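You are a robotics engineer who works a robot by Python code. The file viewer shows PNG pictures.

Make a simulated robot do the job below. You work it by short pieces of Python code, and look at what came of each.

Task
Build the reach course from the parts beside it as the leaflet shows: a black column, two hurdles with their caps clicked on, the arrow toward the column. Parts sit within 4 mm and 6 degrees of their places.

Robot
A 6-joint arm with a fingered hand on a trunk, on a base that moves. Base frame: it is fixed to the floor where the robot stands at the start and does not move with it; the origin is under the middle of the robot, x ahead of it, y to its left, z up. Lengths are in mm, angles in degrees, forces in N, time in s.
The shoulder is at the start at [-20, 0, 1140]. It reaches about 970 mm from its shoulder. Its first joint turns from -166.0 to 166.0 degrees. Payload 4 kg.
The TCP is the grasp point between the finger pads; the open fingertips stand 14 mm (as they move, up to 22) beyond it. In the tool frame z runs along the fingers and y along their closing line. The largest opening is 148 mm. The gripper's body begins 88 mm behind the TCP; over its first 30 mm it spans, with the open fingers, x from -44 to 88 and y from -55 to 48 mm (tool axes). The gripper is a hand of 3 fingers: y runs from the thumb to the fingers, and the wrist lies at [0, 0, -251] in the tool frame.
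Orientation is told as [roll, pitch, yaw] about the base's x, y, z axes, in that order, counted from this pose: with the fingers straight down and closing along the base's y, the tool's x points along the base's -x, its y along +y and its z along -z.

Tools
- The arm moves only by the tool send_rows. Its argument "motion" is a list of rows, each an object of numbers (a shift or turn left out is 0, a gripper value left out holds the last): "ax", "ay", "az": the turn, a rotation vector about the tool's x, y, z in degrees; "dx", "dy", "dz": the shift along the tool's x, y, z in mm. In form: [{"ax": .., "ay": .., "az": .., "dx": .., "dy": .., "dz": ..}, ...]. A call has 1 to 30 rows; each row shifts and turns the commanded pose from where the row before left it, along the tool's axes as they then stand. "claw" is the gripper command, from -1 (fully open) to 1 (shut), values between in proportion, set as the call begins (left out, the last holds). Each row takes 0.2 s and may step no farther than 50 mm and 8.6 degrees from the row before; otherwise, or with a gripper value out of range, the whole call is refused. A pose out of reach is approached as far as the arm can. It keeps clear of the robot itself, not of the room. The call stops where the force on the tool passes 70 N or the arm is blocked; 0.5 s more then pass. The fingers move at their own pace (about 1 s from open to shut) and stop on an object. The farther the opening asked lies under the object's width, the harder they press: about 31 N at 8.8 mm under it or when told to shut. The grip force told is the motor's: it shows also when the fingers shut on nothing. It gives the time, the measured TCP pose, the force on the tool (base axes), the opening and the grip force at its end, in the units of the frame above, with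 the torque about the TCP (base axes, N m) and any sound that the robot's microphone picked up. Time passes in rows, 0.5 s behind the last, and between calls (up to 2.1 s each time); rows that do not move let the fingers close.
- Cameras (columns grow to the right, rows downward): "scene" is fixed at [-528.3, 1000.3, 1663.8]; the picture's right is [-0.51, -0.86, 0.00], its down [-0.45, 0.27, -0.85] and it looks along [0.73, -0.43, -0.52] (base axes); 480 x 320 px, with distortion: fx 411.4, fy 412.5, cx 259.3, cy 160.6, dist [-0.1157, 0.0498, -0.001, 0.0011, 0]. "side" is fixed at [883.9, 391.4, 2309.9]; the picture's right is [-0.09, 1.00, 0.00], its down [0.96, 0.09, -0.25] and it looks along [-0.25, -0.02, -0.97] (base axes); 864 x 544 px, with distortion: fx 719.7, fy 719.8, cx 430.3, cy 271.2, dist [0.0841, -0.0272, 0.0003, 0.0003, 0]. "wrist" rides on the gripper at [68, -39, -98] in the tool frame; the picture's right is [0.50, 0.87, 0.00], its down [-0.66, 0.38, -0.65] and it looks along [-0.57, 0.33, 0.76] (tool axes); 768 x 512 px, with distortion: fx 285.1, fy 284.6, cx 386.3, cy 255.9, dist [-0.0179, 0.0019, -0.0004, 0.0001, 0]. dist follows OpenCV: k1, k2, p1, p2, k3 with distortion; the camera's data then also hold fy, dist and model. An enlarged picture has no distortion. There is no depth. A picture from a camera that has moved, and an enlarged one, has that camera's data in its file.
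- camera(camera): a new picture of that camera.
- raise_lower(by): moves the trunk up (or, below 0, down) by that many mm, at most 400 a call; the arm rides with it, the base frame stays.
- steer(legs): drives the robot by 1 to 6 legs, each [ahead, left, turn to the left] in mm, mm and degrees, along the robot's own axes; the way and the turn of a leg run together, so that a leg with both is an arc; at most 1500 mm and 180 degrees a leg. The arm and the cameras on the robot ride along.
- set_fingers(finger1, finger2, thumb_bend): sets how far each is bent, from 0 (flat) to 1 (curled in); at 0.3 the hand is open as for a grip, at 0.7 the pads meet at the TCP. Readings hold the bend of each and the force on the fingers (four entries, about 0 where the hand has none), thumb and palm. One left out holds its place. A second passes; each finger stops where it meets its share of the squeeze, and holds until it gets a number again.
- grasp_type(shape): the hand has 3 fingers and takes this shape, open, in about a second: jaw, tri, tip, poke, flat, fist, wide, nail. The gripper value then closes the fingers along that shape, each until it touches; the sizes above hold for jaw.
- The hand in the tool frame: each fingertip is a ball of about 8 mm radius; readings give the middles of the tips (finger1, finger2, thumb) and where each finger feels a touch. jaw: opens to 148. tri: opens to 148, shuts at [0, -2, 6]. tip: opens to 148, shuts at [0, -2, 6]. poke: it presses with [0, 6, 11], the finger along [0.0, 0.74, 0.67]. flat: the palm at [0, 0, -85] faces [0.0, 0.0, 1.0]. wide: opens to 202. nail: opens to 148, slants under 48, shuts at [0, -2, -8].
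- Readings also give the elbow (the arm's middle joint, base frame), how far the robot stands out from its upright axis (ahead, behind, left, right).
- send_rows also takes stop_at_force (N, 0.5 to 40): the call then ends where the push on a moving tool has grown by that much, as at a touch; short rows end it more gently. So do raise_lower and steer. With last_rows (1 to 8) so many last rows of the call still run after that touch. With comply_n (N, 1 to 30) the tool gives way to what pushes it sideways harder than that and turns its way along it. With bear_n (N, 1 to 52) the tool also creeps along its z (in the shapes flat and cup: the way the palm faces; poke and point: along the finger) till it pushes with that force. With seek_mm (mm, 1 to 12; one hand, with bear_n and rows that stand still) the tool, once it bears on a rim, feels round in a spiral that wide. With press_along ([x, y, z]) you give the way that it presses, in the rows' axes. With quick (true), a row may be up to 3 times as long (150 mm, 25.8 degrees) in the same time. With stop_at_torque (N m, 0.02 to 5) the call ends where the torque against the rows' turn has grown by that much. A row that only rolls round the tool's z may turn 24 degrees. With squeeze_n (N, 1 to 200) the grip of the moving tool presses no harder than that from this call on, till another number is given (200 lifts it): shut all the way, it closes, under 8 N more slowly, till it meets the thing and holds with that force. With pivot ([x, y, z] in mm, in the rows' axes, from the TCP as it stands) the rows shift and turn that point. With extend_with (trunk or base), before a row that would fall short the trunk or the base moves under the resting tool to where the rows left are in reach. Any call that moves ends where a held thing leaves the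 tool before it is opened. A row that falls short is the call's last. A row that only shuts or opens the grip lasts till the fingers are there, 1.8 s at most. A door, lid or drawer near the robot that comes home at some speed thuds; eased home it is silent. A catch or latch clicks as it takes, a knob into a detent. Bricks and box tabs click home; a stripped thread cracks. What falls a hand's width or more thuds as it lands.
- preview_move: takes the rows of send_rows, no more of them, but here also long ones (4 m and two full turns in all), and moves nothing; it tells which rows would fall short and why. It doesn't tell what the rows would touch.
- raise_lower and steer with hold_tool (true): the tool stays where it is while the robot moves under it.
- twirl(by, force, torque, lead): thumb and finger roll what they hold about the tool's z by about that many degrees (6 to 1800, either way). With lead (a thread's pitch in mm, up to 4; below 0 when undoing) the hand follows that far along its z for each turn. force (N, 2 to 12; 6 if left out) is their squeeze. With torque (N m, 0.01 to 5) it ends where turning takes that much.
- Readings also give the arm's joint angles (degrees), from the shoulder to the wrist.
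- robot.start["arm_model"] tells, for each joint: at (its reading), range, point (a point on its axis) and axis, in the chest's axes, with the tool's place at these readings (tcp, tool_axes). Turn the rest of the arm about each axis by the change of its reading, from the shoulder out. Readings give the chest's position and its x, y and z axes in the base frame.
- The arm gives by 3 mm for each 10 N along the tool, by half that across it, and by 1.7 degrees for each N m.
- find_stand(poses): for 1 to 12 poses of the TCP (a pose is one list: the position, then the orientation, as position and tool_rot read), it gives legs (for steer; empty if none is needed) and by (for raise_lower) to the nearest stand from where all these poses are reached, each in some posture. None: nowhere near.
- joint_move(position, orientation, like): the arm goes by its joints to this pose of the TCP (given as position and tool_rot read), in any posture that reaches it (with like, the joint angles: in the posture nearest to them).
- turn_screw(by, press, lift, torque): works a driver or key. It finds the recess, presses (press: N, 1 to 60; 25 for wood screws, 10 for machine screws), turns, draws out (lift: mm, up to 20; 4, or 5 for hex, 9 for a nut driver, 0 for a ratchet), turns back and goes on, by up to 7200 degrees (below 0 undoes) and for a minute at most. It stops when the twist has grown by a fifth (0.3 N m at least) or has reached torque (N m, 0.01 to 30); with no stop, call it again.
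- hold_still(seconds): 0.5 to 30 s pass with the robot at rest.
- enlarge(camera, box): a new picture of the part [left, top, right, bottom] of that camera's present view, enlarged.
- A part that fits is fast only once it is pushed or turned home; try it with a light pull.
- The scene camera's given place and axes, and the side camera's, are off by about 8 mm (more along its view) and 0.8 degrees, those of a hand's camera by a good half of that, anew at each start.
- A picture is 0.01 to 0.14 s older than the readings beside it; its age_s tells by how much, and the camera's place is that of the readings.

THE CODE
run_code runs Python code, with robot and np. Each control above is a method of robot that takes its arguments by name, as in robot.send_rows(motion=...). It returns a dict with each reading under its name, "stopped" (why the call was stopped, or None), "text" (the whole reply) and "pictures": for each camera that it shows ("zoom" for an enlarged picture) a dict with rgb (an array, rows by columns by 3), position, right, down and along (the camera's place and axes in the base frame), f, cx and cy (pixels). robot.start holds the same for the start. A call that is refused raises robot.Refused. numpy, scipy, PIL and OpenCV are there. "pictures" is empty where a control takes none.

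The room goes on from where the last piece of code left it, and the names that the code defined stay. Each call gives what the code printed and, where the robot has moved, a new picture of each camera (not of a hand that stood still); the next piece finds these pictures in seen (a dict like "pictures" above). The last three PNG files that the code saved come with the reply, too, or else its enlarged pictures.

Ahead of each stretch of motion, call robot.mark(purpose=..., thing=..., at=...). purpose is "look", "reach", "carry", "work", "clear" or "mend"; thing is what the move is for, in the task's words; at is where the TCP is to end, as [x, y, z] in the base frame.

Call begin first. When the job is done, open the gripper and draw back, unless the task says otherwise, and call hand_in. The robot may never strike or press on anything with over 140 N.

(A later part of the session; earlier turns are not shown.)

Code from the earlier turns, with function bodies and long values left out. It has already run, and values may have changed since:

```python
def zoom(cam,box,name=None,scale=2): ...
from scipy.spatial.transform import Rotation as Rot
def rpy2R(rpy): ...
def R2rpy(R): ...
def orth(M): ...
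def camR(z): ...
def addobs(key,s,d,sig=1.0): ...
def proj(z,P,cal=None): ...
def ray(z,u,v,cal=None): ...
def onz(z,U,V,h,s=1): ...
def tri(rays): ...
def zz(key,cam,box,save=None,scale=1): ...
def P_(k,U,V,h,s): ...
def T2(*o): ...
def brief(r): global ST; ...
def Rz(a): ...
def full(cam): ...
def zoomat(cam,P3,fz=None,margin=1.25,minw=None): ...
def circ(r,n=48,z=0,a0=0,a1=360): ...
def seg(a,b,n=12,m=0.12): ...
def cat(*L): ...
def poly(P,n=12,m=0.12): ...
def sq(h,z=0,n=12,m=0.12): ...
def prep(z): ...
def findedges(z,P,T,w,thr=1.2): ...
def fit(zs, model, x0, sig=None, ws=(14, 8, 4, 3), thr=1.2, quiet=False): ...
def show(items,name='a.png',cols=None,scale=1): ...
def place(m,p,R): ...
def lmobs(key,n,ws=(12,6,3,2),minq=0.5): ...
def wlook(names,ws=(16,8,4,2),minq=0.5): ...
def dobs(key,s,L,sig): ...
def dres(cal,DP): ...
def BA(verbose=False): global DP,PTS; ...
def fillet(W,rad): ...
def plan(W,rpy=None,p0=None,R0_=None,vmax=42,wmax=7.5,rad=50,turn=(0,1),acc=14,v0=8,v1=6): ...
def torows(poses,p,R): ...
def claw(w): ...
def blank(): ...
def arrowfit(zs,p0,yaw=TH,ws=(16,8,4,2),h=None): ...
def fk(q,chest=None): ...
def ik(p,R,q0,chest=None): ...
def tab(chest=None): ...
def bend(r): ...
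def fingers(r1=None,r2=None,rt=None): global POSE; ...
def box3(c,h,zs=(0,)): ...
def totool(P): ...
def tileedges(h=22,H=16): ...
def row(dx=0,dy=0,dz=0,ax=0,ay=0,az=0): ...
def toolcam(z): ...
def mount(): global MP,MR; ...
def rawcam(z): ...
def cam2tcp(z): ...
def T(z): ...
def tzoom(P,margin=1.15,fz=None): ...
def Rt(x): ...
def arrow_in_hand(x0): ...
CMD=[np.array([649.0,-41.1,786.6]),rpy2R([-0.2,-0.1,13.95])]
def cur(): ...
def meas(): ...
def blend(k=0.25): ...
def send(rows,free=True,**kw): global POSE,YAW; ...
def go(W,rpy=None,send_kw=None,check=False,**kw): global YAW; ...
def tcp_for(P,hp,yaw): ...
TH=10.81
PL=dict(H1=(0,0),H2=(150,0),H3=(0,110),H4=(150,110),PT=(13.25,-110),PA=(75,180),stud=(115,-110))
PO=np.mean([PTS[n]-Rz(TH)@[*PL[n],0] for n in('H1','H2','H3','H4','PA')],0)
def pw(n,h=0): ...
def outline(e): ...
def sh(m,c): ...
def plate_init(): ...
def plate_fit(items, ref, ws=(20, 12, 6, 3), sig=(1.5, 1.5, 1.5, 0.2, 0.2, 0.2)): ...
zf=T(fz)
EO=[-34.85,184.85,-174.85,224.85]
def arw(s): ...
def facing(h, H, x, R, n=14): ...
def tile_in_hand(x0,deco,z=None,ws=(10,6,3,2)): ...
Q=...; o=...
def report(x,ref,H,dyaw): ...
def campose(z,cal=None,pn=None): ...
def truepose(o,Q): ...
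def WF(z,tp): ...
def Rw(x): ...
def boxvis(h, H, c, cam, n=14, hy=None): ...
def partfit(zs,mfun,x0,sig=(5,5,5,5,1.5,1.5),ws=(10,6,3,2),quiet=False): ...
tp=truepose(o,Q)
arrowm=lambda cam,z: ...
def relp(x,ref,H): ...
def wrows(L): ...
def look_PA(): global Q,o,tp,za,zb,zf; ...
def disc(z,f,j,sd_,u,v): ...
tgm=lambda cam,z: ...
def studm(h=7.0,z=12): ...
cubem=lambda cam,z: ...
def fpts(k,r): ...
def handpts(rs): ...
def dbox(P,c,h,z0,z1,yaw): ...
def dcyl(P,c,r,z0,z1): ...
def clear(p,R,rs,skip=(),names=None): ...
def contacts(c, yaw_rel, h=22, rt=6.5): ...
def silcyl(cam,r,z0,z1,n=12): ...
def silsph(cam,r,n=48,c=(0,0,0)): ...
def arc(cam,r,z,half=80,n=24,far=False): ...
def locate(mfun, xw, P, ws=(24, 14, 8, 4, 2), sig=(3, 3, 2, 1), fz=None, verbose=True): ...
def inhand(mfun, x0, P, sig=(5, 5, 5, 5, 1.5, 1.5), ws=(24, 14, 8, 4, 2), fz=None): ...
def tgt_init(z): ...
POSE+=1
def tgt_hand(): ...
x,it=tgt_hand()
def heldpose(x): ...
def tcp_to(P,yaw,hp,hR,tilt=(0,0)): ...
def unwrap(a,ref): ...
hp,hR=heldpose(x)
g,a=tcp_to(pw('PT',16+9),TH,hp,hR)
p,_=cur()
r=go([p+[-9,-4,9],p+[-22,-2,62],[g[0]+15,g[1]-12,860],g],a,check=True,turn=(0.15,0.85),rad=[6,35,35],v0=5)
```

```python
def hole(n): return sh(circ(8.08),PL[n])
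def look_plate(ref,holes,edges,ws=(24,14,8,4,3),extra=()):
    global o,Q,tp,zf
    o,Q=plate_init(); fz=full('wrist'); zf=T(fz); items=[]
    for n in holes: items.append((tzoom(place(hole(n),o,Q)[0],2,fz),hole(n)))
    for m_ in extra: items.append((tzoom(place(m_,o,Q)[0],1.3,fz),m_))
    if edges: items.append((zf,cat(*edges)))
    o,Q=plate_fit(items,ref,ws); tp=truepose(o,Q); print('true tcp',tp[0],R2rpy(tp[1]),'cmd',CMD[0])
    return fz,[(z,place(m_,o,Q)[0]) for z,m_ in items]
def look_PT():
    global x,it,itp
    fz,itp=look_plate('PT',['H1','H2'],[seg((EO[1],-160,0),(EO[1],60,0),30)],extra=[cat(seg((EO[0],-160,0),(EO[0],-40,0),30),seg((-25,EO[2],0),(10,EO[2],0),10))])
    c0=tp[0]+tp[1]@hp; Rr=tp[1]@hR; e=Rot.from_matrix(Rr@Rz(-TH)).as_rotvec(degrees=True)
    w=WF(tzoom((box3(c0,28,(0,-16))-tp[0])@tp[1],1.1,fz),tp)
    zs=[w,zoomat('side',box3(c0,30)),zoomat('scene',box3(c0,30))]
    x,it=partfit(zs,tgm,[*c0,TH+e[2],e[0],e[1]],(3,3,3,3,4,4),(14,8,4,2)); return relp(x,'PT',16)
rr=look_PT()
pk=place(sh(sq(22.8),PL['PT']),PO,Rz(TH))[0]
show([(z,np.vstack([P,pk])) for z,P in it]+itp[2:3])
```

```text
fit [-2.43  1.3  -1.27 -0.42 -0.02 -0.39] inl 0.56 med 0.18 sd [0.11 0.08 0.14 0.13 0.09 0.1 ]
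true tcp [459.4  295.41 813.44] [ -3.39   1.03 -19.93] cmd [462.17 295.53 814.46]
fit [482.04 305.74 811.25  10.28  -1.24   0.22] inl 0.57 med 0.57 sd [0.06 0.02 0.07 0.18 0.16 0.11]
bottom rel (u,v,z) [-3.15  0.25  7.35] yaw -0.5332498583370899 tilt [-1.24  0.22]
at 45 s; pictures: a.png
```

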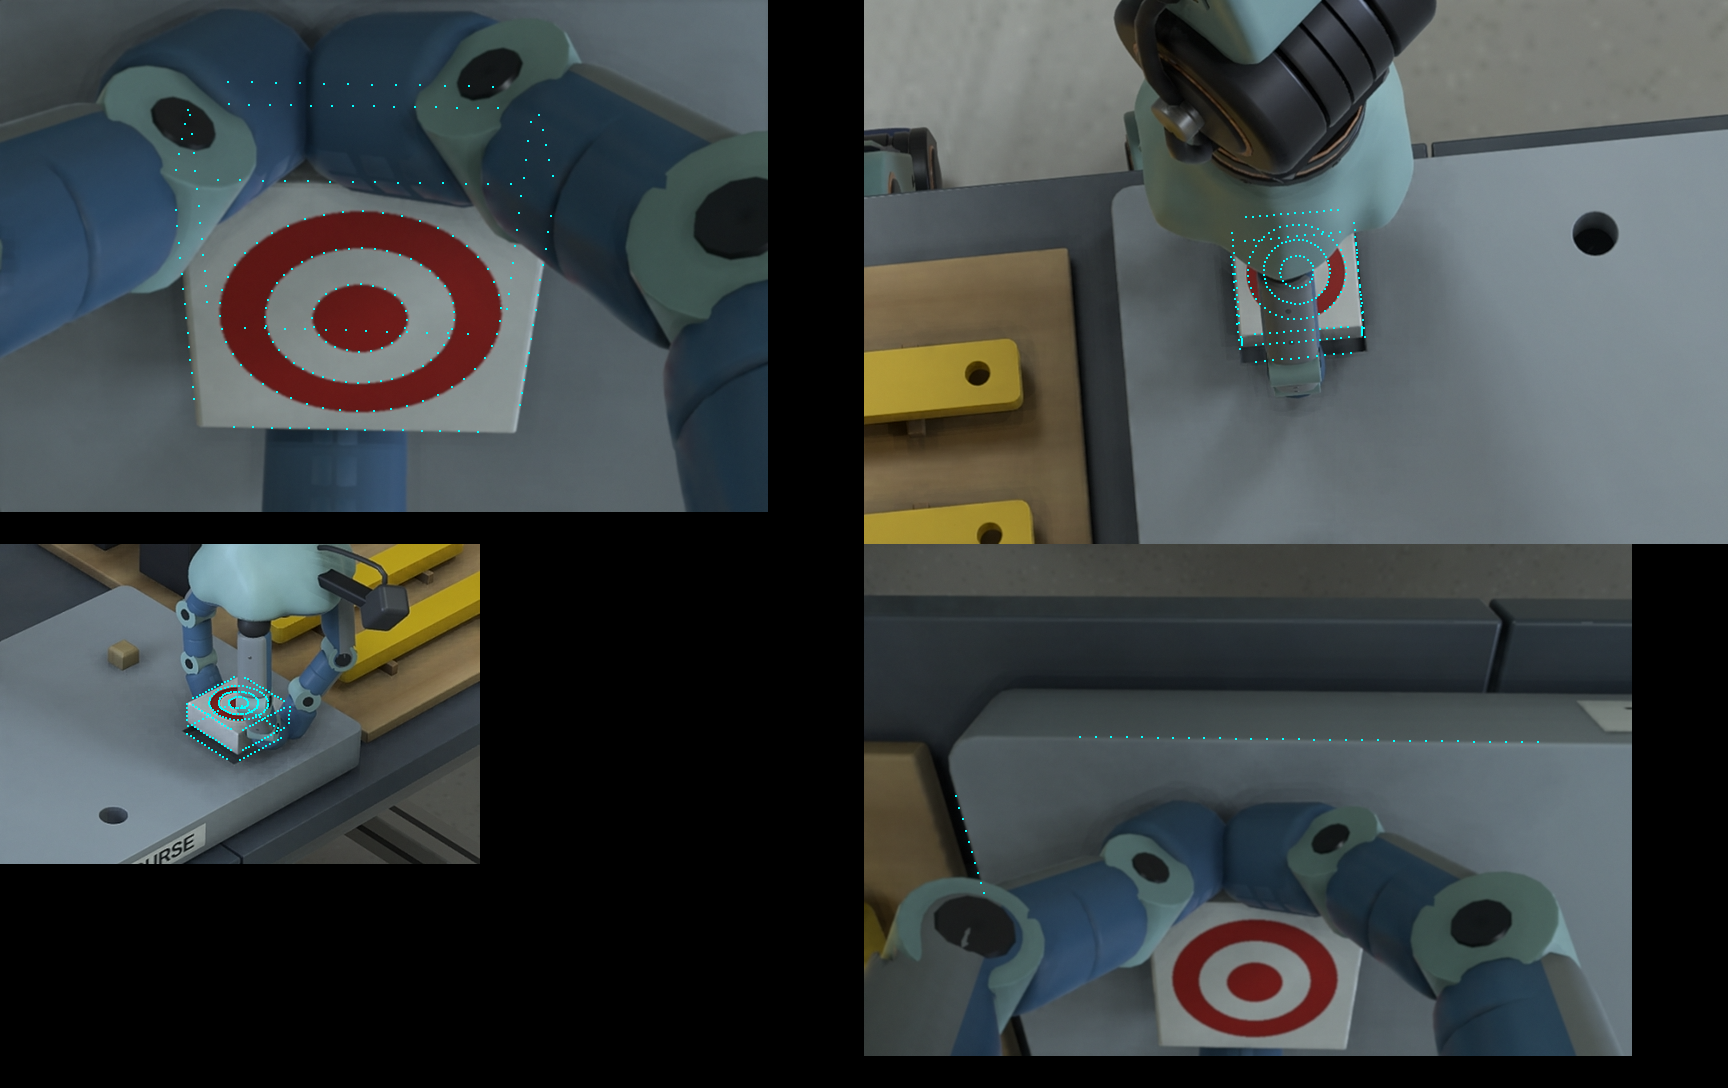

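```python
hp=(x[:3]-tp[0])@tp[1]; hR=tp[1].T@Rw(x[3:]); CMD[0]=tp[0].copy(); CMD[1]=tp[1].copy()
rows=wrows([(3.1,-0.45,-2.5),(0,0,-2.3),(0,0,-1.5),(0,0,0)]); rows[0]['az']=-0.45
r=send(rows)
rr=look_PT()
show([(z,np.vstack([P,pk])) for z,P in it[1:2]])
```

```text
STOP: None | t 46.1 | position [464.3, 295.0, 809.3] | tool_rot [-3.0, 1.1, -19.0] | contact_force [0.5, 0.3, 0.6] | ft_torque [0.01, 0.02, 0.02] | grip_width 0.2 | finger_force 6.9 | bend [0.71, 0.46, 0.7] | finger forces [0.0, 6.8, 0.1, 0.0, 6.8, 0.0] | fingertips [[7.4, 2.9, 3.9], [-42.3, 29.2, 6.5], [-0.8, -7.3, 6.8]]
   > touch: [-, [-38.0, 26.0, 6.1], [-2.1, -2.9, 5.6]]
   > joints allow a turn about the tool's z of: [190.0, -150.0]
   e [ 1.77 -0.55  2.16] [ 0.37 -0.09  0.48] q [-23.  16. 142. -16.  17. -18.]
fit [-2.19 -1.03  2.17 -2.36  0.42 -1.34] inl 0.46 med 0.72 sd [0.14 0.15 0.21 0.13 0.15 0.13]
true tcp [461.28 298.67 810.29] [ -5.66   0.55 -20.66] cmd [462.97 295.41 807.68]
fit [483.23 308.51 808.43   9.3   -3.86   1.06] inl 0.45 med 0.76 sd [0.11 0.04 0.12 0.25 0.2  0.13]
bottom rel (u,v,z) [-1.83  2.07  4.56] yaw -1.5111038259700873 tilt [-3.86  1.06]
at 46 s; pictures: scene, wrist, side, a.png
```

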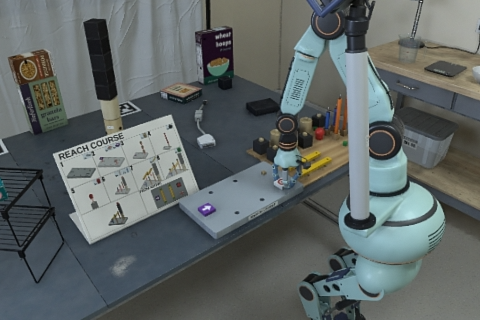

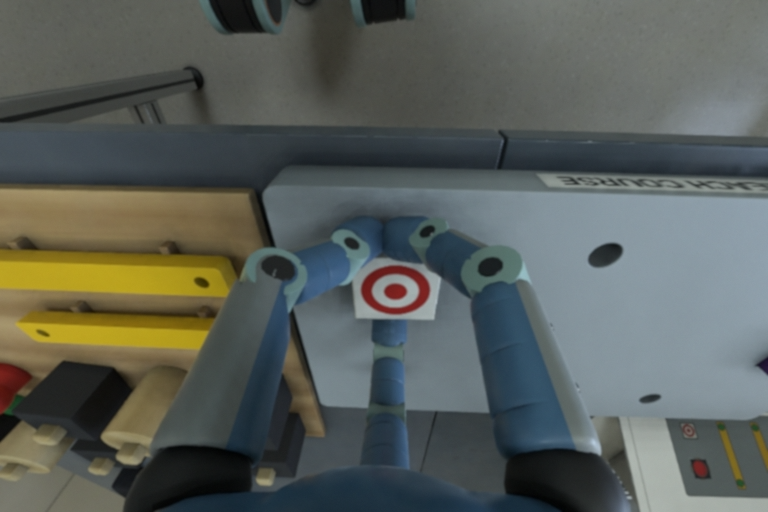

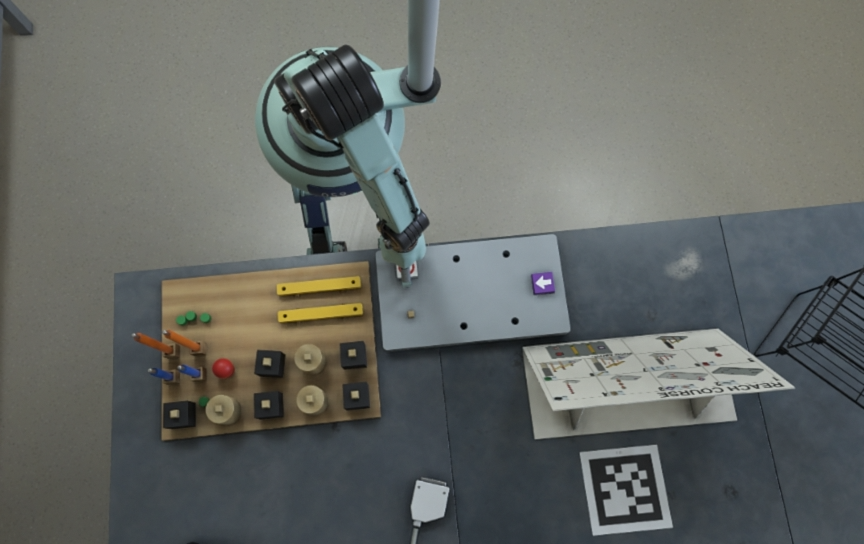

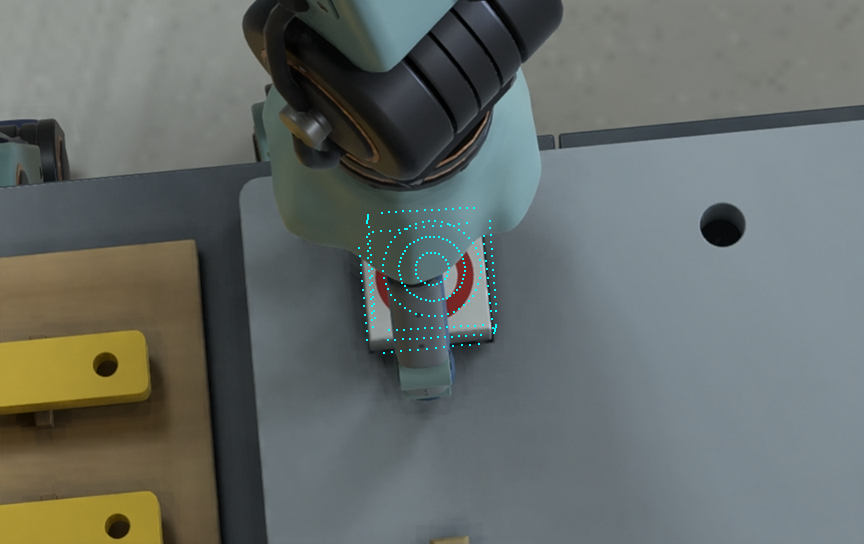

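```python
def plate_fit(items,ref,ws=(20,12,6,3),sig=(2,2,2,.03,.03,.05)):
    o,Q=plate_init(); rf=np.array([*PL[ref],0.]); c0=o+Q@rf
    def pose(x):
        Q2=Rot.from_rotvec(x[3:],degrees=True).as_matrix()@Q; return c0+x[:3]-Q2@rf,Q2
    for z,m in items: z['m']=m
    x=fit([z for z,_ in items],lambda x,z:place(z['m'],*pose(x)),np.zeros(6),sig,ws=ws)
    return pose(x)
CMD[1]=rpy2R([-3.1,1.05,-19.25]); CMD[0]=np.array([462.6,295.3,807.6])
def look_PT():
    global x,it,itp
    fz,itp=look_plate('PT',['H1'],[],ws=(16,8,4,3),extra=[cat(seg((EO[0],-160,0),(EO[0],-40,0),30),seg((-25,EO[2],0),(10,EO[2],0),10)),seg((EO[1],-160,0),(EO[1],-20,0),20)])
    c0=tp[0]+tp[1]@hp; Rr=tp[1]@hR; e=Rot.from_matrix(Rr@Rz(-TH)).as_rotvec(degrees=True)
    w=WF(tzoom((box3(c0,28,(0,-16))-tp[0])@tp[1],1.1,fz),tp)
    zs=[w,zoomat('side',box3(c0,30)),zoomat('scene',box3(c0,30))]
    x,it=partfit(zs[1:],tgm,[*c0,TH+e[2],e[0],e[1]],(3,3,3,1,.5,.5),(5,3,2)); relp(x,'PT',16)
    x,it=partfit(zs,tgm,[*c0,TH+e[2],e[0],e[1]],(3,3,3,3,4,4),(8,4,2)); return relp(x,'PT',16)
rr=look_PT()
show([(z,np.vstack([P,pk])) for z,P in it[1:2]]+itp[:1])
```

```text
fit [-0.17 -0.17  0.7  -0.12 -0.15  0.19] inl 0.81 med 0.17 sd [0.1  0.08 0.12 0.11 0.05 0.09]
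true tcp [462.62 295.5  808.38] [ -3.21   1.21 -19.06] cmd [462.6 295.3 807.6]
fit [485.07 305.77 805.92  11.13  -0.48   0.31] inl 0.58 med 0.24 sd [0.08 0.05 0.1  0.29 0.43 0.3 ]
bottom rel (u,v,z) [-0.16 -0.08  2.01] yaw 0.31612130582741393 tilt [-0.48  0.31]
fit [485.05 306.18 806.26  11.22  -1.05   0.33] inl 0.62 med 0.46 sd [0.06 0.03 0.06 0.17 0.16 0.11]
bottom rel (u,v,z) [-0.14  0.17  2.35] yaw 0.41116936677457794 tilt [-1.05  0.33]
at 46 s; pictures: a.png
```

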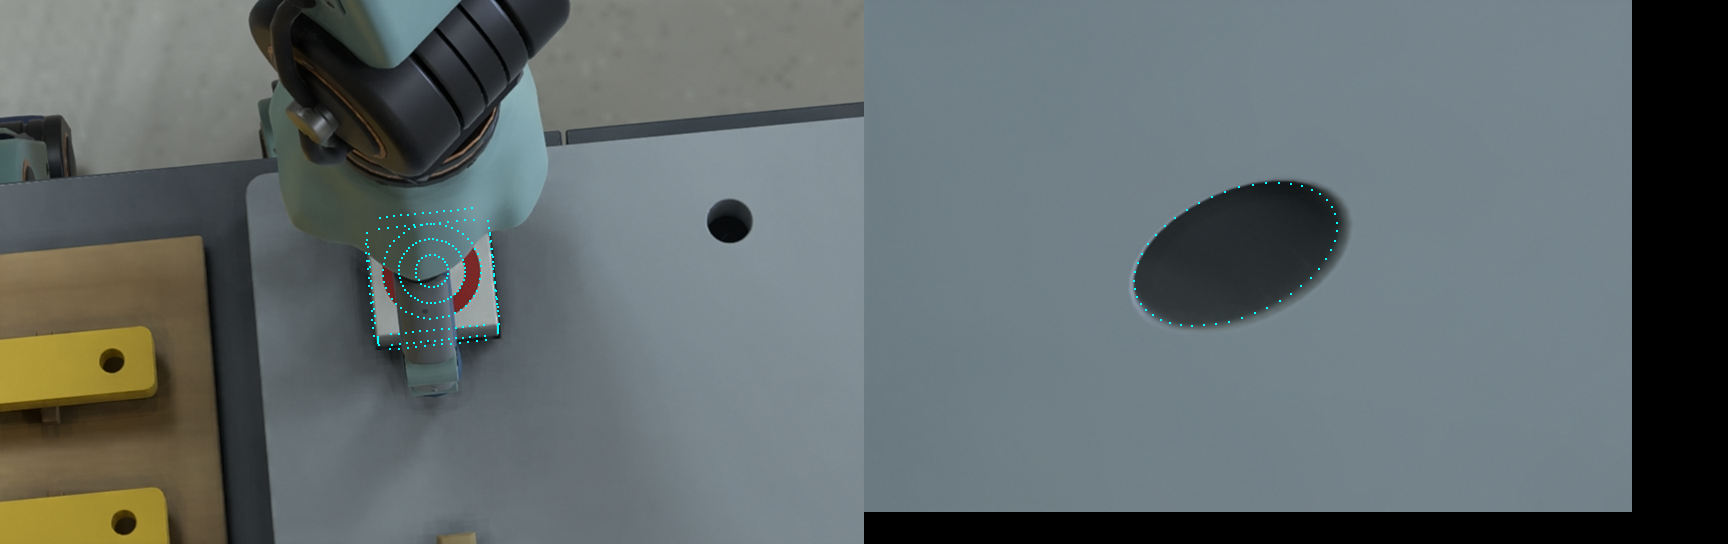

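```python
CMD[0]=tp[0].copy()
r=send(wrows([(0.15,0,-1.5),(0,0,-1.3),(0,0,-1.0),(0,0,-0.7)]),stop_at_force=2.5)
CMD[0]=CMD[0]*0.4+0.6*(tp[0]+[0.15,0,-3.8])
rr=look_PT()
if abs(rr[0])<0.6 and abs(rr[1])<0.6 and rr[2]<0.3:
    robot.mark(purpose='clear',thing='target tile',at=[463,295,860])
    r=fingers(24,60,24)
    zs=[zoomat('side',box3(pw('PT'),30)),zoomat('scene',box3(pw('PT'),30))]
    x,it=partfit(zs,tgm,[*pw('PT',11),TH,0,0],(3,3,3,2,2,2),(8,5,3,2)); relp(x,'PT',16)
show([(z,None) for z,P in it[-2:]])
```

```text
STOP: stopped in row 3: the force on the tool changed by as much as was asked; the commanded pose now lies on the row's line, as far along as the tool got | t 47.2 | position [464.0, 296.3, 806.9] | tool_rot [-3.0, 1.2, -19.0] | contact_force [-1.2, -0.6, 0.5] | ft_torque [0.03, -0.06, 0.0] | grip_width 0.2 | finger_force 6.1 | bend [0.71, 0.46, 0.7] | finger forces [0.0, 6.4, 0.0, 0.1, 5.9, 0.0] | fingertips [[5.8, 3.4, 4.1], [-42.3, 29.2, 6.5], [-0.8, -7.3, 6.8]]
   > touch: [-, [-39.8, 26.6, 8.1], [-1.4, -2.8, 6.0]]
   > joints allow a turn about the tool's z of: [190.0, -150.0]
   > stopped in row 3: the force on the tool changed by as much as was asked; the commanded pose now lies on the row's line, as far along as the tool got
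   e [1.24 0.77 3.02] [0.14 0.11 0.25] q [-23.  16. 142. -16.  16. -18.]
fit [-0.18 -0.17  1.68 -0.07  0.06  0.01] inl 0.81 med 0.21 sd [0.06 0.08 0.09 0.06 0.03 0.05]
true tcp [463.2  296.14 807.18] [ -3.07   1.14 -18.99] cmd [463.26 295.82 805.51]
fit [486.   306.84 804.68  11.05  -0.83   0.45] inl 0.58 med 0.28 sd [0.08 0.05 0.1  0.33 0.36 0.35]
bottom rel (u,v,z) [0.9  0.71 0.78] yaw 0.23961697925831338 tilt [-0.83  0.45]
fit [485.99 307.18 805.02  11.19  -1.15   0.52] inl 0.65 med 0.47 sd [0.06 0.02 0.06 0.16 0.16 0.1 ]
bottom rel (u,v,z) [0.91 0.96 1.11] yaw 0.38023991438364746 tilt [-1.15  0.52]
at 47 s; pictures: scene, wrist, side, a.png
```

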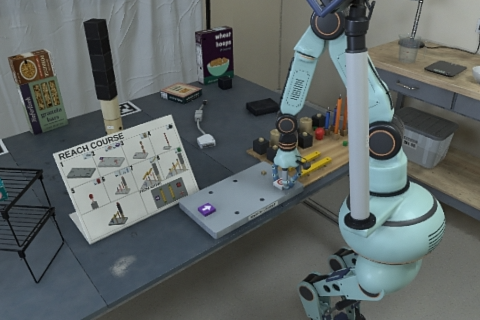

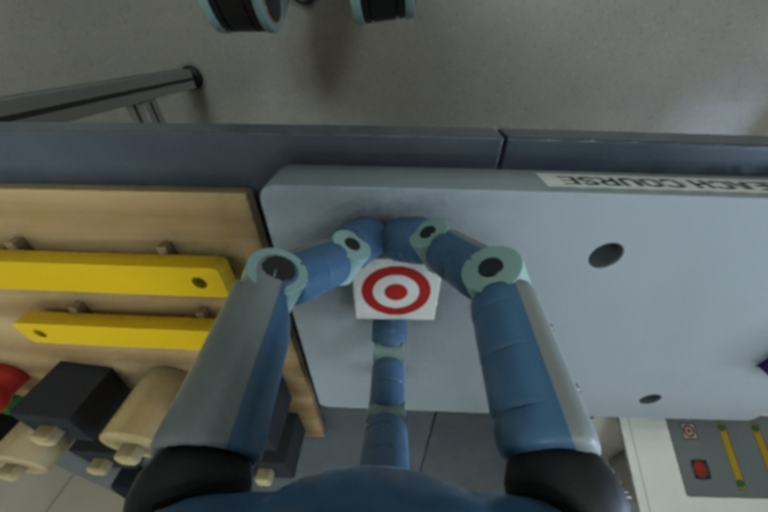

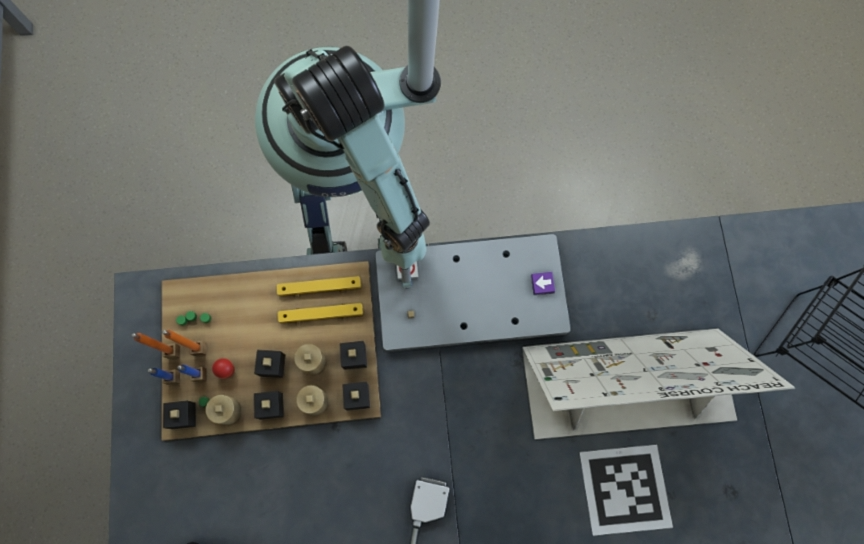

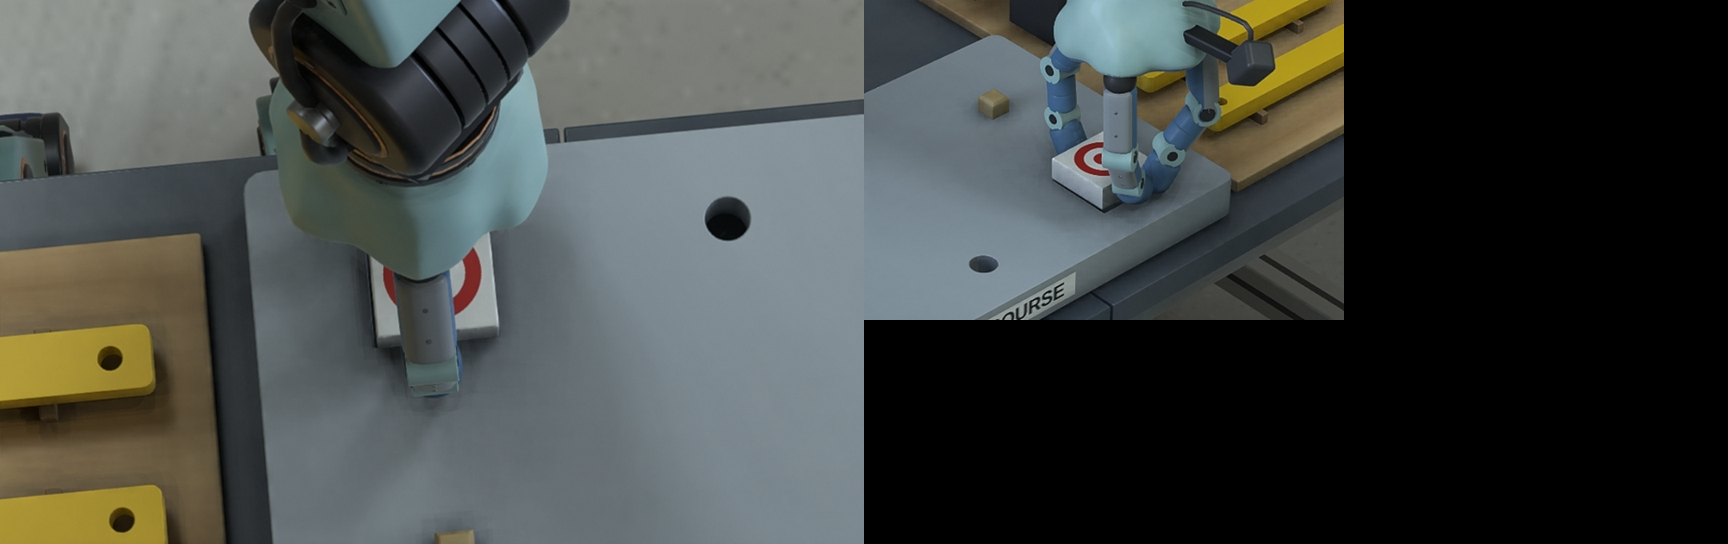

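```python
CMD[0]=tp[0].copy()
r=send(wrows([(-0.95,-0.8,0.1),(0,0,0)]))
CMD[0]=tp[0]+Rz(TH)@[-0.95,-0.8,0.1]
rr=look_PT()
if abs(rr[0])<0.5 and abs(rr[1]-0.2)<0.5:
    robot.mark(purpose='clear',thing='target tile',at=[463,295,860])
    r=fingers(24,60,24)
    zs=[zoomat('side',box3(pw('PT'),30)),zoomat('scene',box3(pw('PT'),30))]
    x,it=partfit(zs,tgm,[*pw('PT',11),TH,0,0],(3,3,3,2,2,2),(8,5,3,2)); relp(x,'PT',16)
show([(z,None) for z,P in it[-2:]])
```

```text
STOP: None | t 47.7 | position [464.0, 293.3, 808.3] | tool_rot [-2.9, 1.3, -19.0] | contact_force [0.6, 1.0, 0.2] | ft_torque [-0.01, 0.02, 0.02] | grip_width 0.2 | finger_force 5.9 | bend [0.71, 0.46, 0.7] | finger forces [0.0, 5.4, 0.1, 0.0, 5.8, 0.0] | fingertips [[5.8, 3.4, 4.1], [-43.4, 28.7, 5.9], [-0.8, -7.3, 6.8]]
   > touch: [-, [-38.4, 26.7, 7.6], [-1.7, -2.5, 5.9]]
   > joints allow a turn about the tool's z of: [190.0, -150.0]
   e [ 1.58 -1.88  1.02] [ 0.13  0.06 -0.  ] q [-23.  16. 142. -16.  16. -18.]
fit [ 0.88  0.46  0.   -0.09  0.03  0.  ] inl 0.79 med 0.19 sd [0.06 0.08 0.08 0.06 0.03 0.04]
true tcp [463.1  294.48 807.31] [ -3.07   1.19 -19.  ] cmd [462.42 295.18 807.28]
fit [485.98 305.29 804.85  11.13  -0.79   0.83] inl 0.60 med 0.25 sd [0.08 0.05 0.1  0.31 0.35 0.37]
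bottom rel (u,v,z) [ 0.48 -0.78  0.95] yaw 0.3242967298949857 tilt [-0.79  0.83]
fit [485.99 305.56 805.12  11.13  -1.23   0.72] inl 0.67 med 0.44 sd [0.06 0.02 0.06 0.16 0.16 0.1 ]
bottom rel (u,v,z) [ 0.55 -0.64  1.22] yaw 0.32367002892661745 tilt [-1.23  0.72]
at 48 s; pictures: scene, wrist, side, a.png
```

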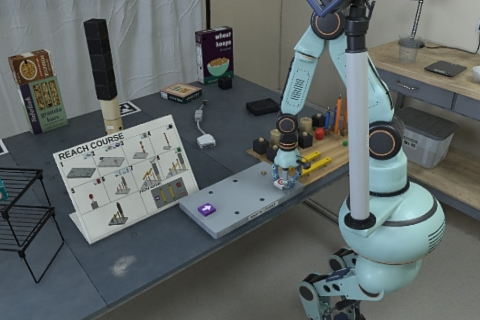

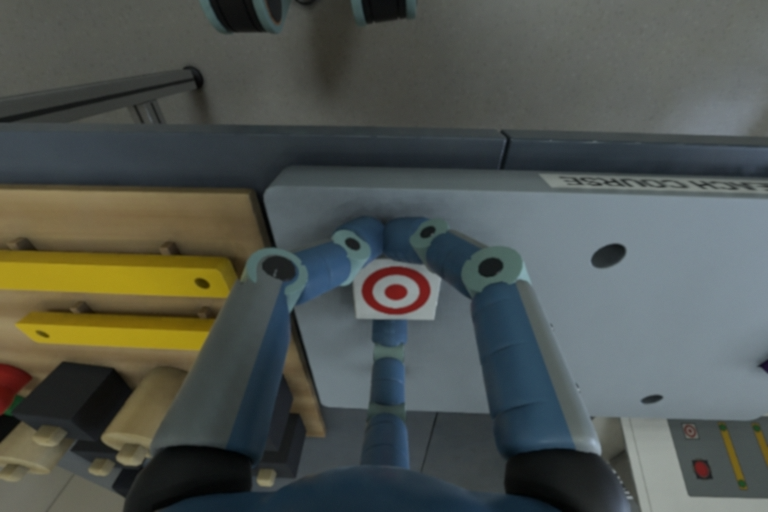

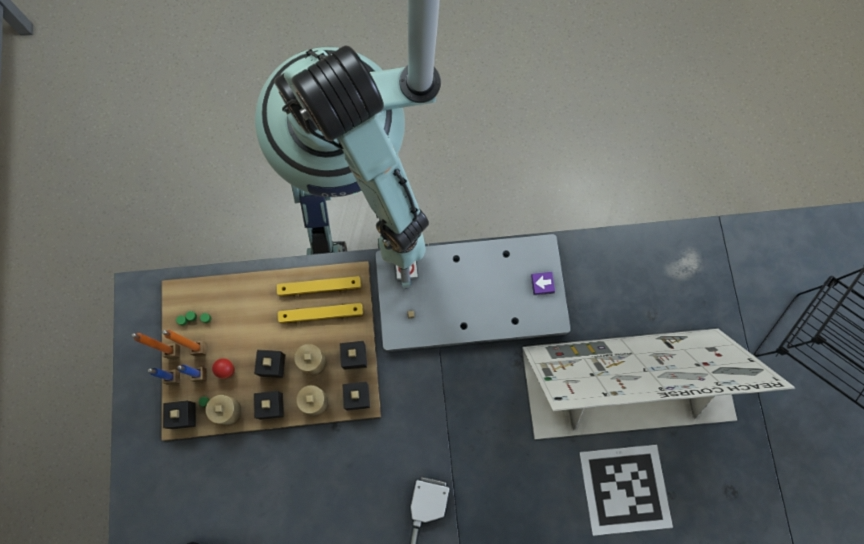

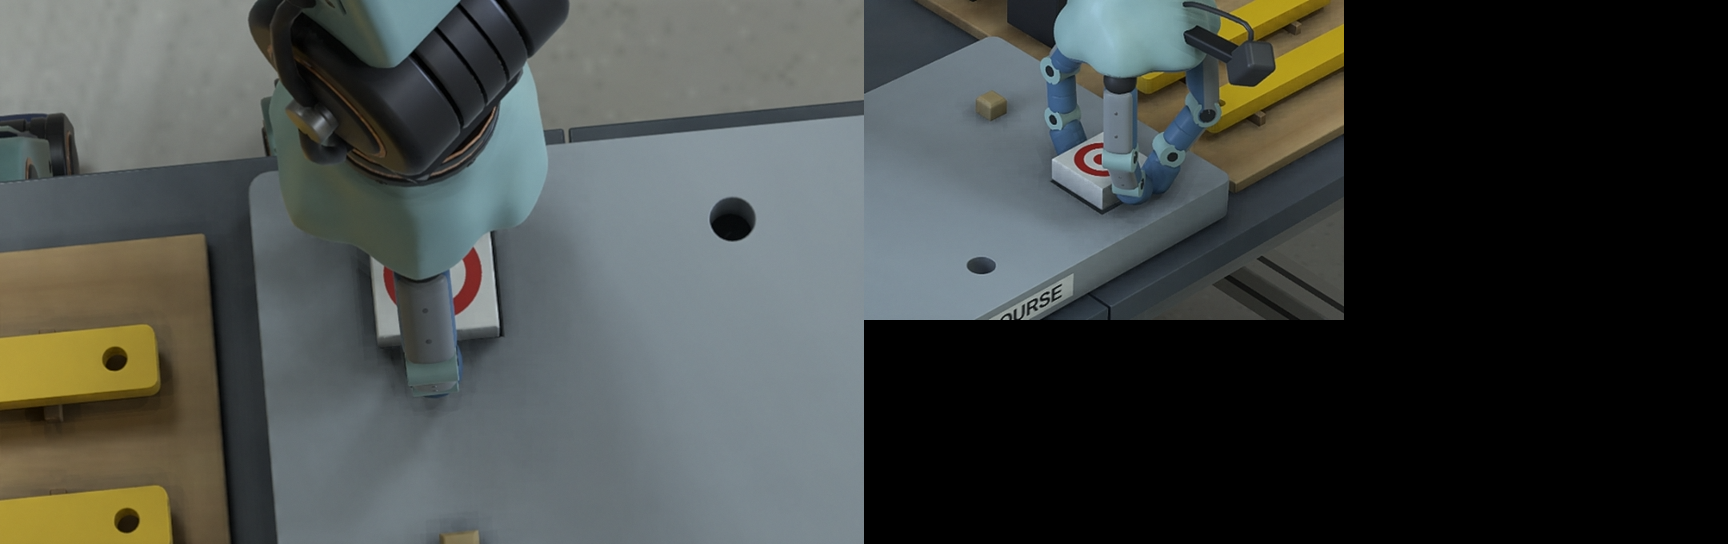

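```python
r=send(wrows([(-0.35,0.55,-0.2),(0,0,0)]))
CMD[0]=tp[0]+Rz(TH)@[-0.35,0.55,-0.2]
rr=look_PT()
if abs(rr[0])<0.55 and abs(rr[1]-0.1)<0.55:
    robot.mark(purpose='clear',thing='target tile',at=[463,295,860])
    r=fingers(24,60,24)
    zs=[zoomat('side',box3(pw('PT'),30)),zoomat('scene',box3(pw('PT'),30))]
    x,it=partfit(zs,tgm,[*pw('PT',11),TH,0,0],(3,3,3,2,2,2),(8,5,3,2)); relp(x,'PT',16)
show([(z,None) for z,P in it[-2:]])
```

```text
STOP: None | t 48.3 | position [462.7, 294.8, 807.6] | tool_rot [-2.9, 1.3, -19.0] | contact_force [-0.3, -0.1, 0.1] | ft_torque [0.01, 0.04, -0.01] | grip_width 0.2 | finger_force 5.2 | bend [0.71, 0.46, 0.7] | finger forces [0.0, 5.3, 0.0, 0.1, 6.0, 0.1] | fingertips [[5.8, 3.4, 4.1], [-43.4, 28.7, 5.9], [-0.8, -7.3, 6.8]]
   > touch: [-, [-39.1, 27.0, 6.8], [-0.8, -2.7, 6.1]]
   > joints allow a turn about the tool's z of: [190.0, -150.0]
   e [ 0.73 -0.85  0.52] [ 0.1   0.05 -0.  ] q [-23.  16. 142. -16.  16. -18.]
fit [-0.37  0.21  0.18 -0.12  0.04 -0.  ] inl 0.77 med 0.17 sd [0.05 0.08 0.08 0.06 0.03 0.04]
true tcp [462.25 294.93 807.33] [ -3.08   1.21 -19.  ] cmd [462.66 294.96 807.11]
fit [485.14 305.68 804.74  10.84  -0.85   0.63] inl 0.59 med 0.24 sd [0.08 0.05 0.1  0.32 0.35 0.37]
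bottom rel (u,v,z) [-0.22 -0.27  0.83] yaw 0.03169088993340807 tilt [-0.85  0.63]
fit [485.18 305.97 805.12  10.88  -1.31   0.74] inl 0.65 med 0.46 sd [0.06 0.02 0.06 0.15 0.16 0.1 ]
bottom rel (u,v,z) [-0.18 -0.11  1.21] yaw 0.06716031765674124 tilt [-1.31  0.74]
STOP: None | t 49.4 | position [462.6, 294.7, 807.6] | tool_rot [-2.9, 1.3, -19.0] | contact_force [0.0, 0.2, 0.5] | ft_torque [0.03, 0.0, -0.02] | grip_width 26.4 | finger_force 0.0 | bend [0.62, 0.42, 0.61] | finger forces [0.0, 0.0, 0.0, 0.1, 0.0, 0.0] | fingertips [[20.4, 12.1, 6.4], [-51.7, 30.3, 6.0], [0.2, -24.2, 5.9]]
   > mean force: [-0.14, -0.12, 0.03]
   radii [23.7, 59.9, 24.2]
fit [485.37 305.54 801.53  11.68  -7.04  -0.84] inl 0.57 med 0.35 sd [0.08 0.06 0.11 0.34 0.49 0.42]
bottom rel (u,v,z) [ 0.06 -2.22 -2.26] yaw 0.8710036880788206 tilt [-7.04 -0.84]
at 49 s; pictures: scene, wrist, side, a.png
```

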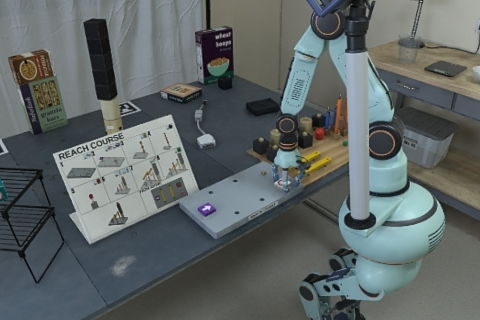

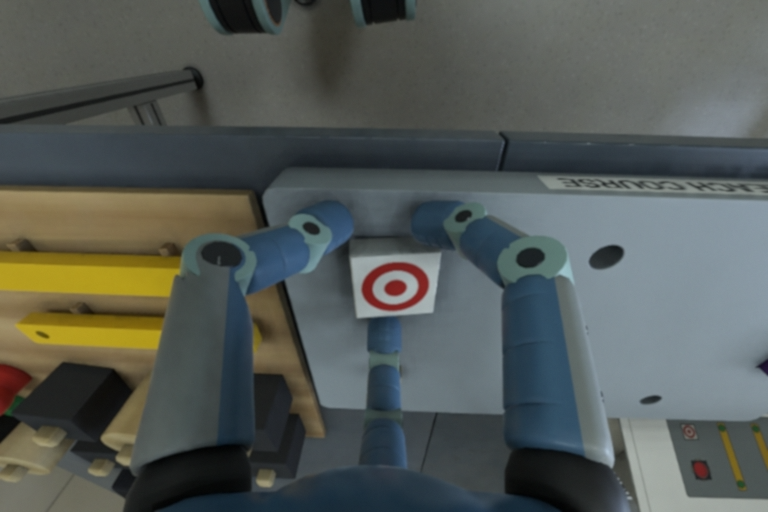

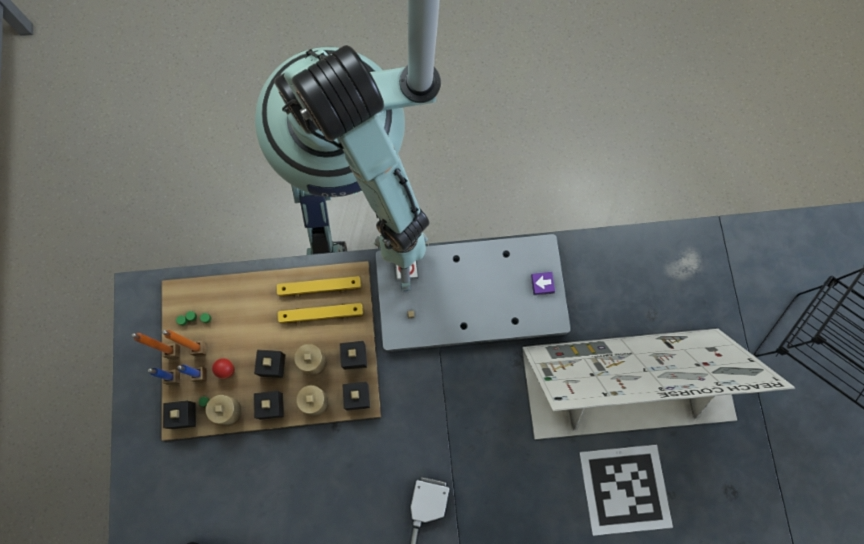

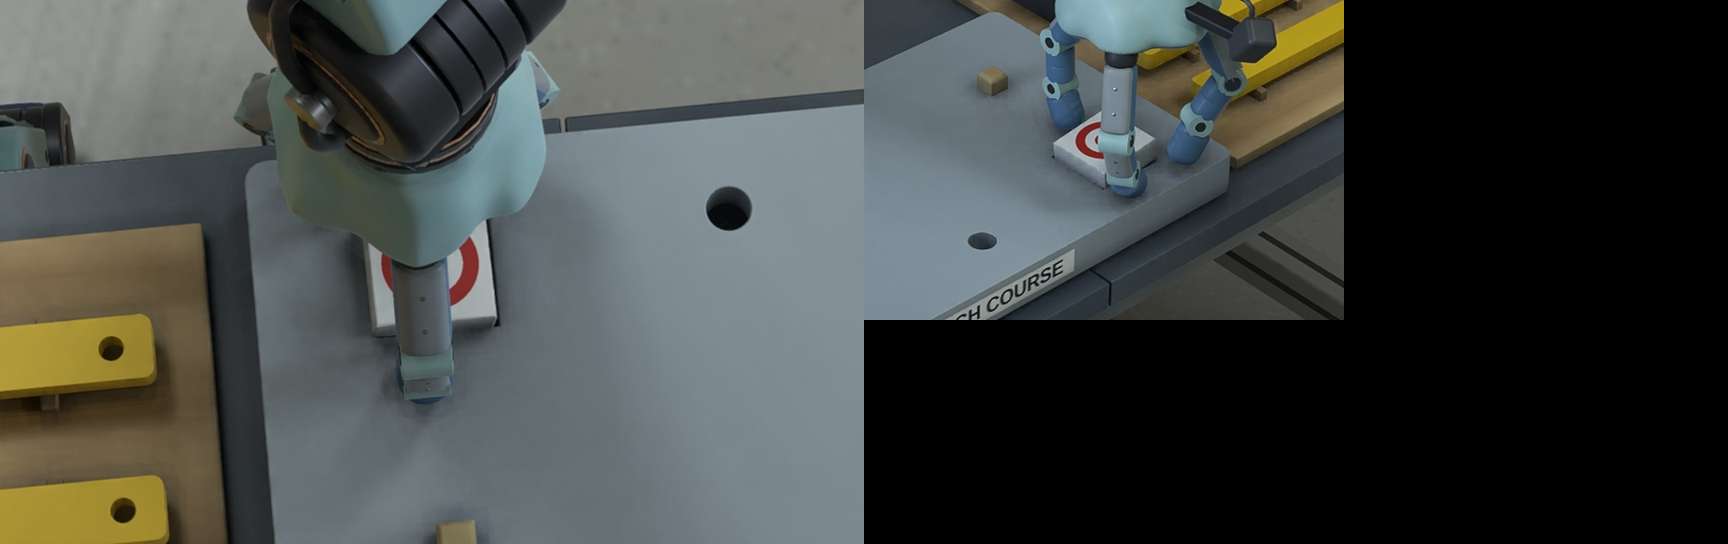

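```python
CMD[0]=tp[0].copy()
robot.mark(purpose='mend',thing='target tile',at=[503,322,807])
c=pw('PT'); P=lambda u,v,z:c+Rz(TH)@[u,v,z]
p,R=cur(); print((p-c)@Rz(TH))
poses=[]
for (u_,v_,z_),k in zip([(-24.5,-5,20.5),(-24.5,-3,22),(-23,-1,23),(-17,1,23),(-6,2,23),(7,3,22.5),(18,3.5,21),(23,4,19.5)],np.linspace(1/8,1,8)):
    poses.append((P(u_,v_,z_),rpy2R(R2rpy(R)*(1-k)+k*np.array([0,0,TH-30]))))
r=send(torows(poses,p,R),claw=claw(88))
print([round(float(np.hypot(t[0],t[1])),1) for t in r['fingertips']])
p,R=cur(); print('thumb',(p+R@r['fingertips'][2]-c)@Rz(TH))
zs=[zoomat('side',box3(pw('PT'),30)),zoomat('scene',box3(pw('PT'),30))]
show([(z,None) for z in zs])
```

```text
[-24.5   -6.33  19.42]
STOP: None | t 51.4 | position [509.8, 314.5, 807.2] | tool_rot [-0.1, 0.1, -19.3] | contact_force [-0.5, 0.2, -0.2] | ft_torque [0.01, 0.03, 0.01] | grip_width 87.7 | finger_force 0.1 | bend [0.46, 0.46, 0.46] | finger forces [0.1, 0.0, 0.1, 0.1, 0.0, 0.1] | fingertips [[44.5, 25.9, 5.8], [-45.0, 25.7, 5.7], [-0.3, -51.8, 5.2]]
   > joints allow a turn about the tool's z of: [190.0, -150.0]
   e [ 2.83  0.52 -0.21] [-0.06  0.13 -0.11] q [-21.  19. 136. -12.  17. -24.]
[51.5, 51.8, 51.8]
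thumb [ -1.95 -41.    14.27]
at 51 s; pictures: scene, wrist, side, a.png
```

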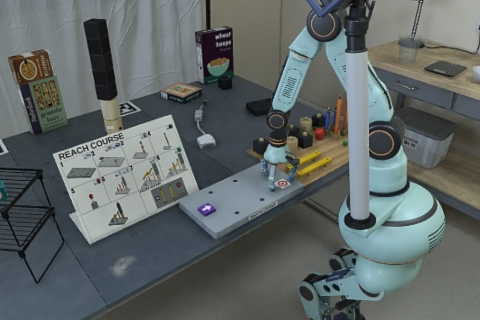

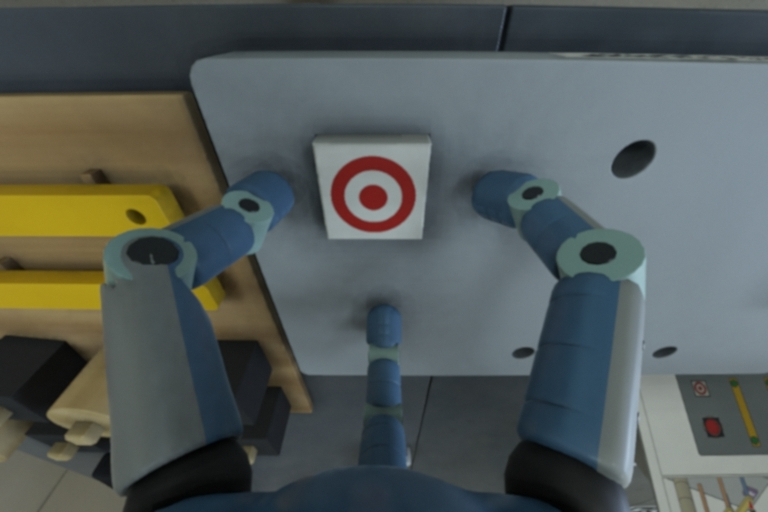

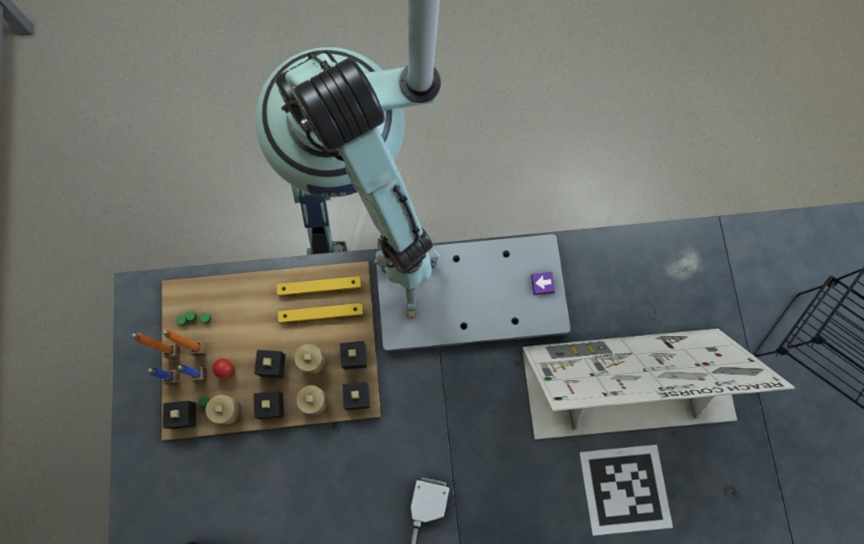

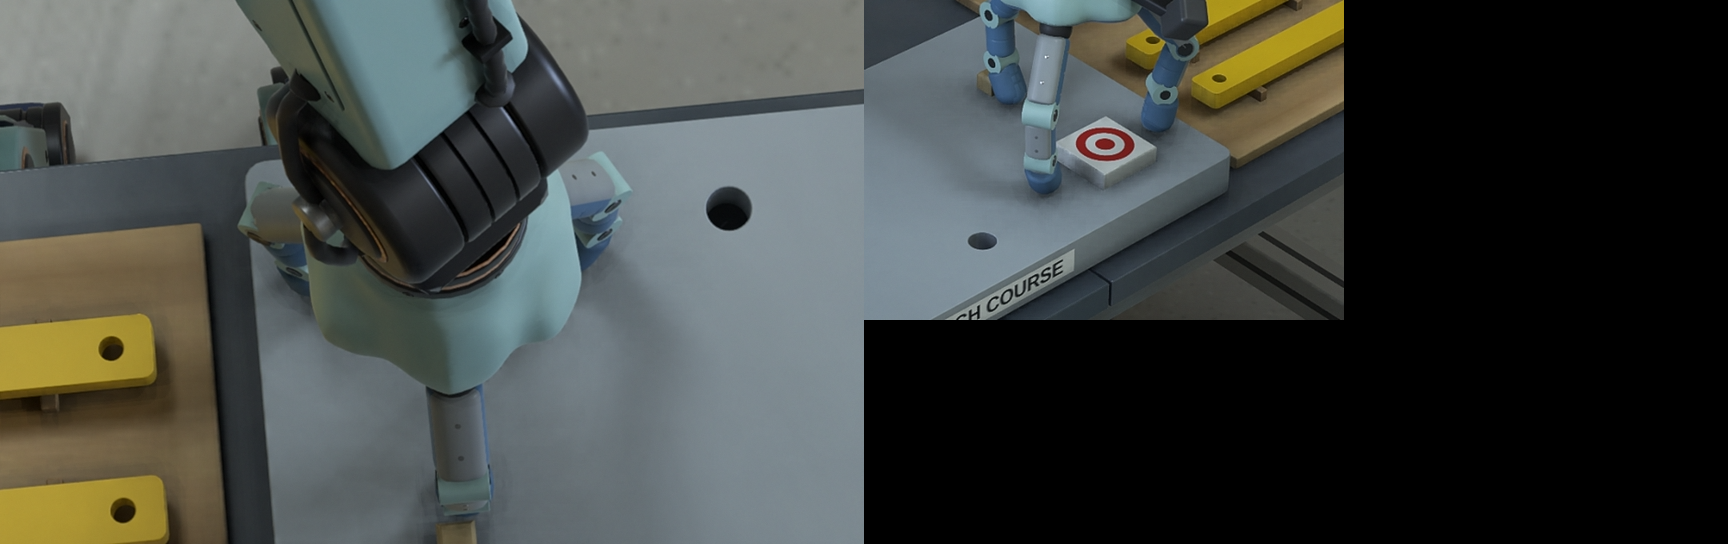

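```python
r=send(wrows([(0,4.5,-1.2),(0,4,-0.8),(0,2,0),(0,1.5,0),(0,1.2,0),(0,1,0),(0,1,0)]),stop_at_force=2)
p,R=cur(); c0=pw('PT',11)
w=WF(tzoom((box3(c0,28,(0,-8))-p)@R),(p,R))
zs=[zoomat('scene',box3(pw('PT'),30))]
x,it=partfit(zs,tgm,[*pw('PT',11.5),TH,-2,0],(3,3,3,2,4,4),(8,5,3,2)); relp(x,'PT',16)
show([(w,None),(zs[0],None)])
```

```text
STOP: stopped in row 7: the force on the tool changed by as much as was asked; the commanded pose now lies on the row's line, as far along as the tool got | t 53.6 | position [506.0, 327.7, 807.4] | tool_rot [-0.2, 0.1, -19.1] | contact_force [0.2, -0.5, 0.2] | ft_torque [-0.03, 0.01, 0.07] | grip_width 88.8 | finger_force 0.0 | bend [0.46, 0.46, 0.46] | finger forces [0.0, 0.1, 0.1, 0.1, 1.9, 0.0] | fingertips [[44.5, 25.9, 5.8], [-45.0, 25.7, 5.7], [-0.3, -52.2, 6.3]]
   > touch: [-, -, [3.4, -46.1, 5.7]]
   > joints allow a turn about the tool's z of: [190.0, -150.0]
   > stopped in row 7: the force on the tool changed by as much as was asked; the commanded pose now lies on the row's line, as far along as the tool got
   e [ 1.18 -1.34  2.04] [-0.14  0.13  0.12] q [-23.  19. 135. -13.  17. -21.]
fit [484.44 305.76 798.97  11.2   -0.04  -0.14] inl 0.98 med 0.23 sd [2.04 1.4  1.72 0.72 0.41 0.43]
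bottom rel (u,v,z) [-0.63  0.13 -4.94] yaw 0.3924440487803835 tilt [-0.04 -0.14]
at 54 s; pictures: scene, wrist, side, a.png
```

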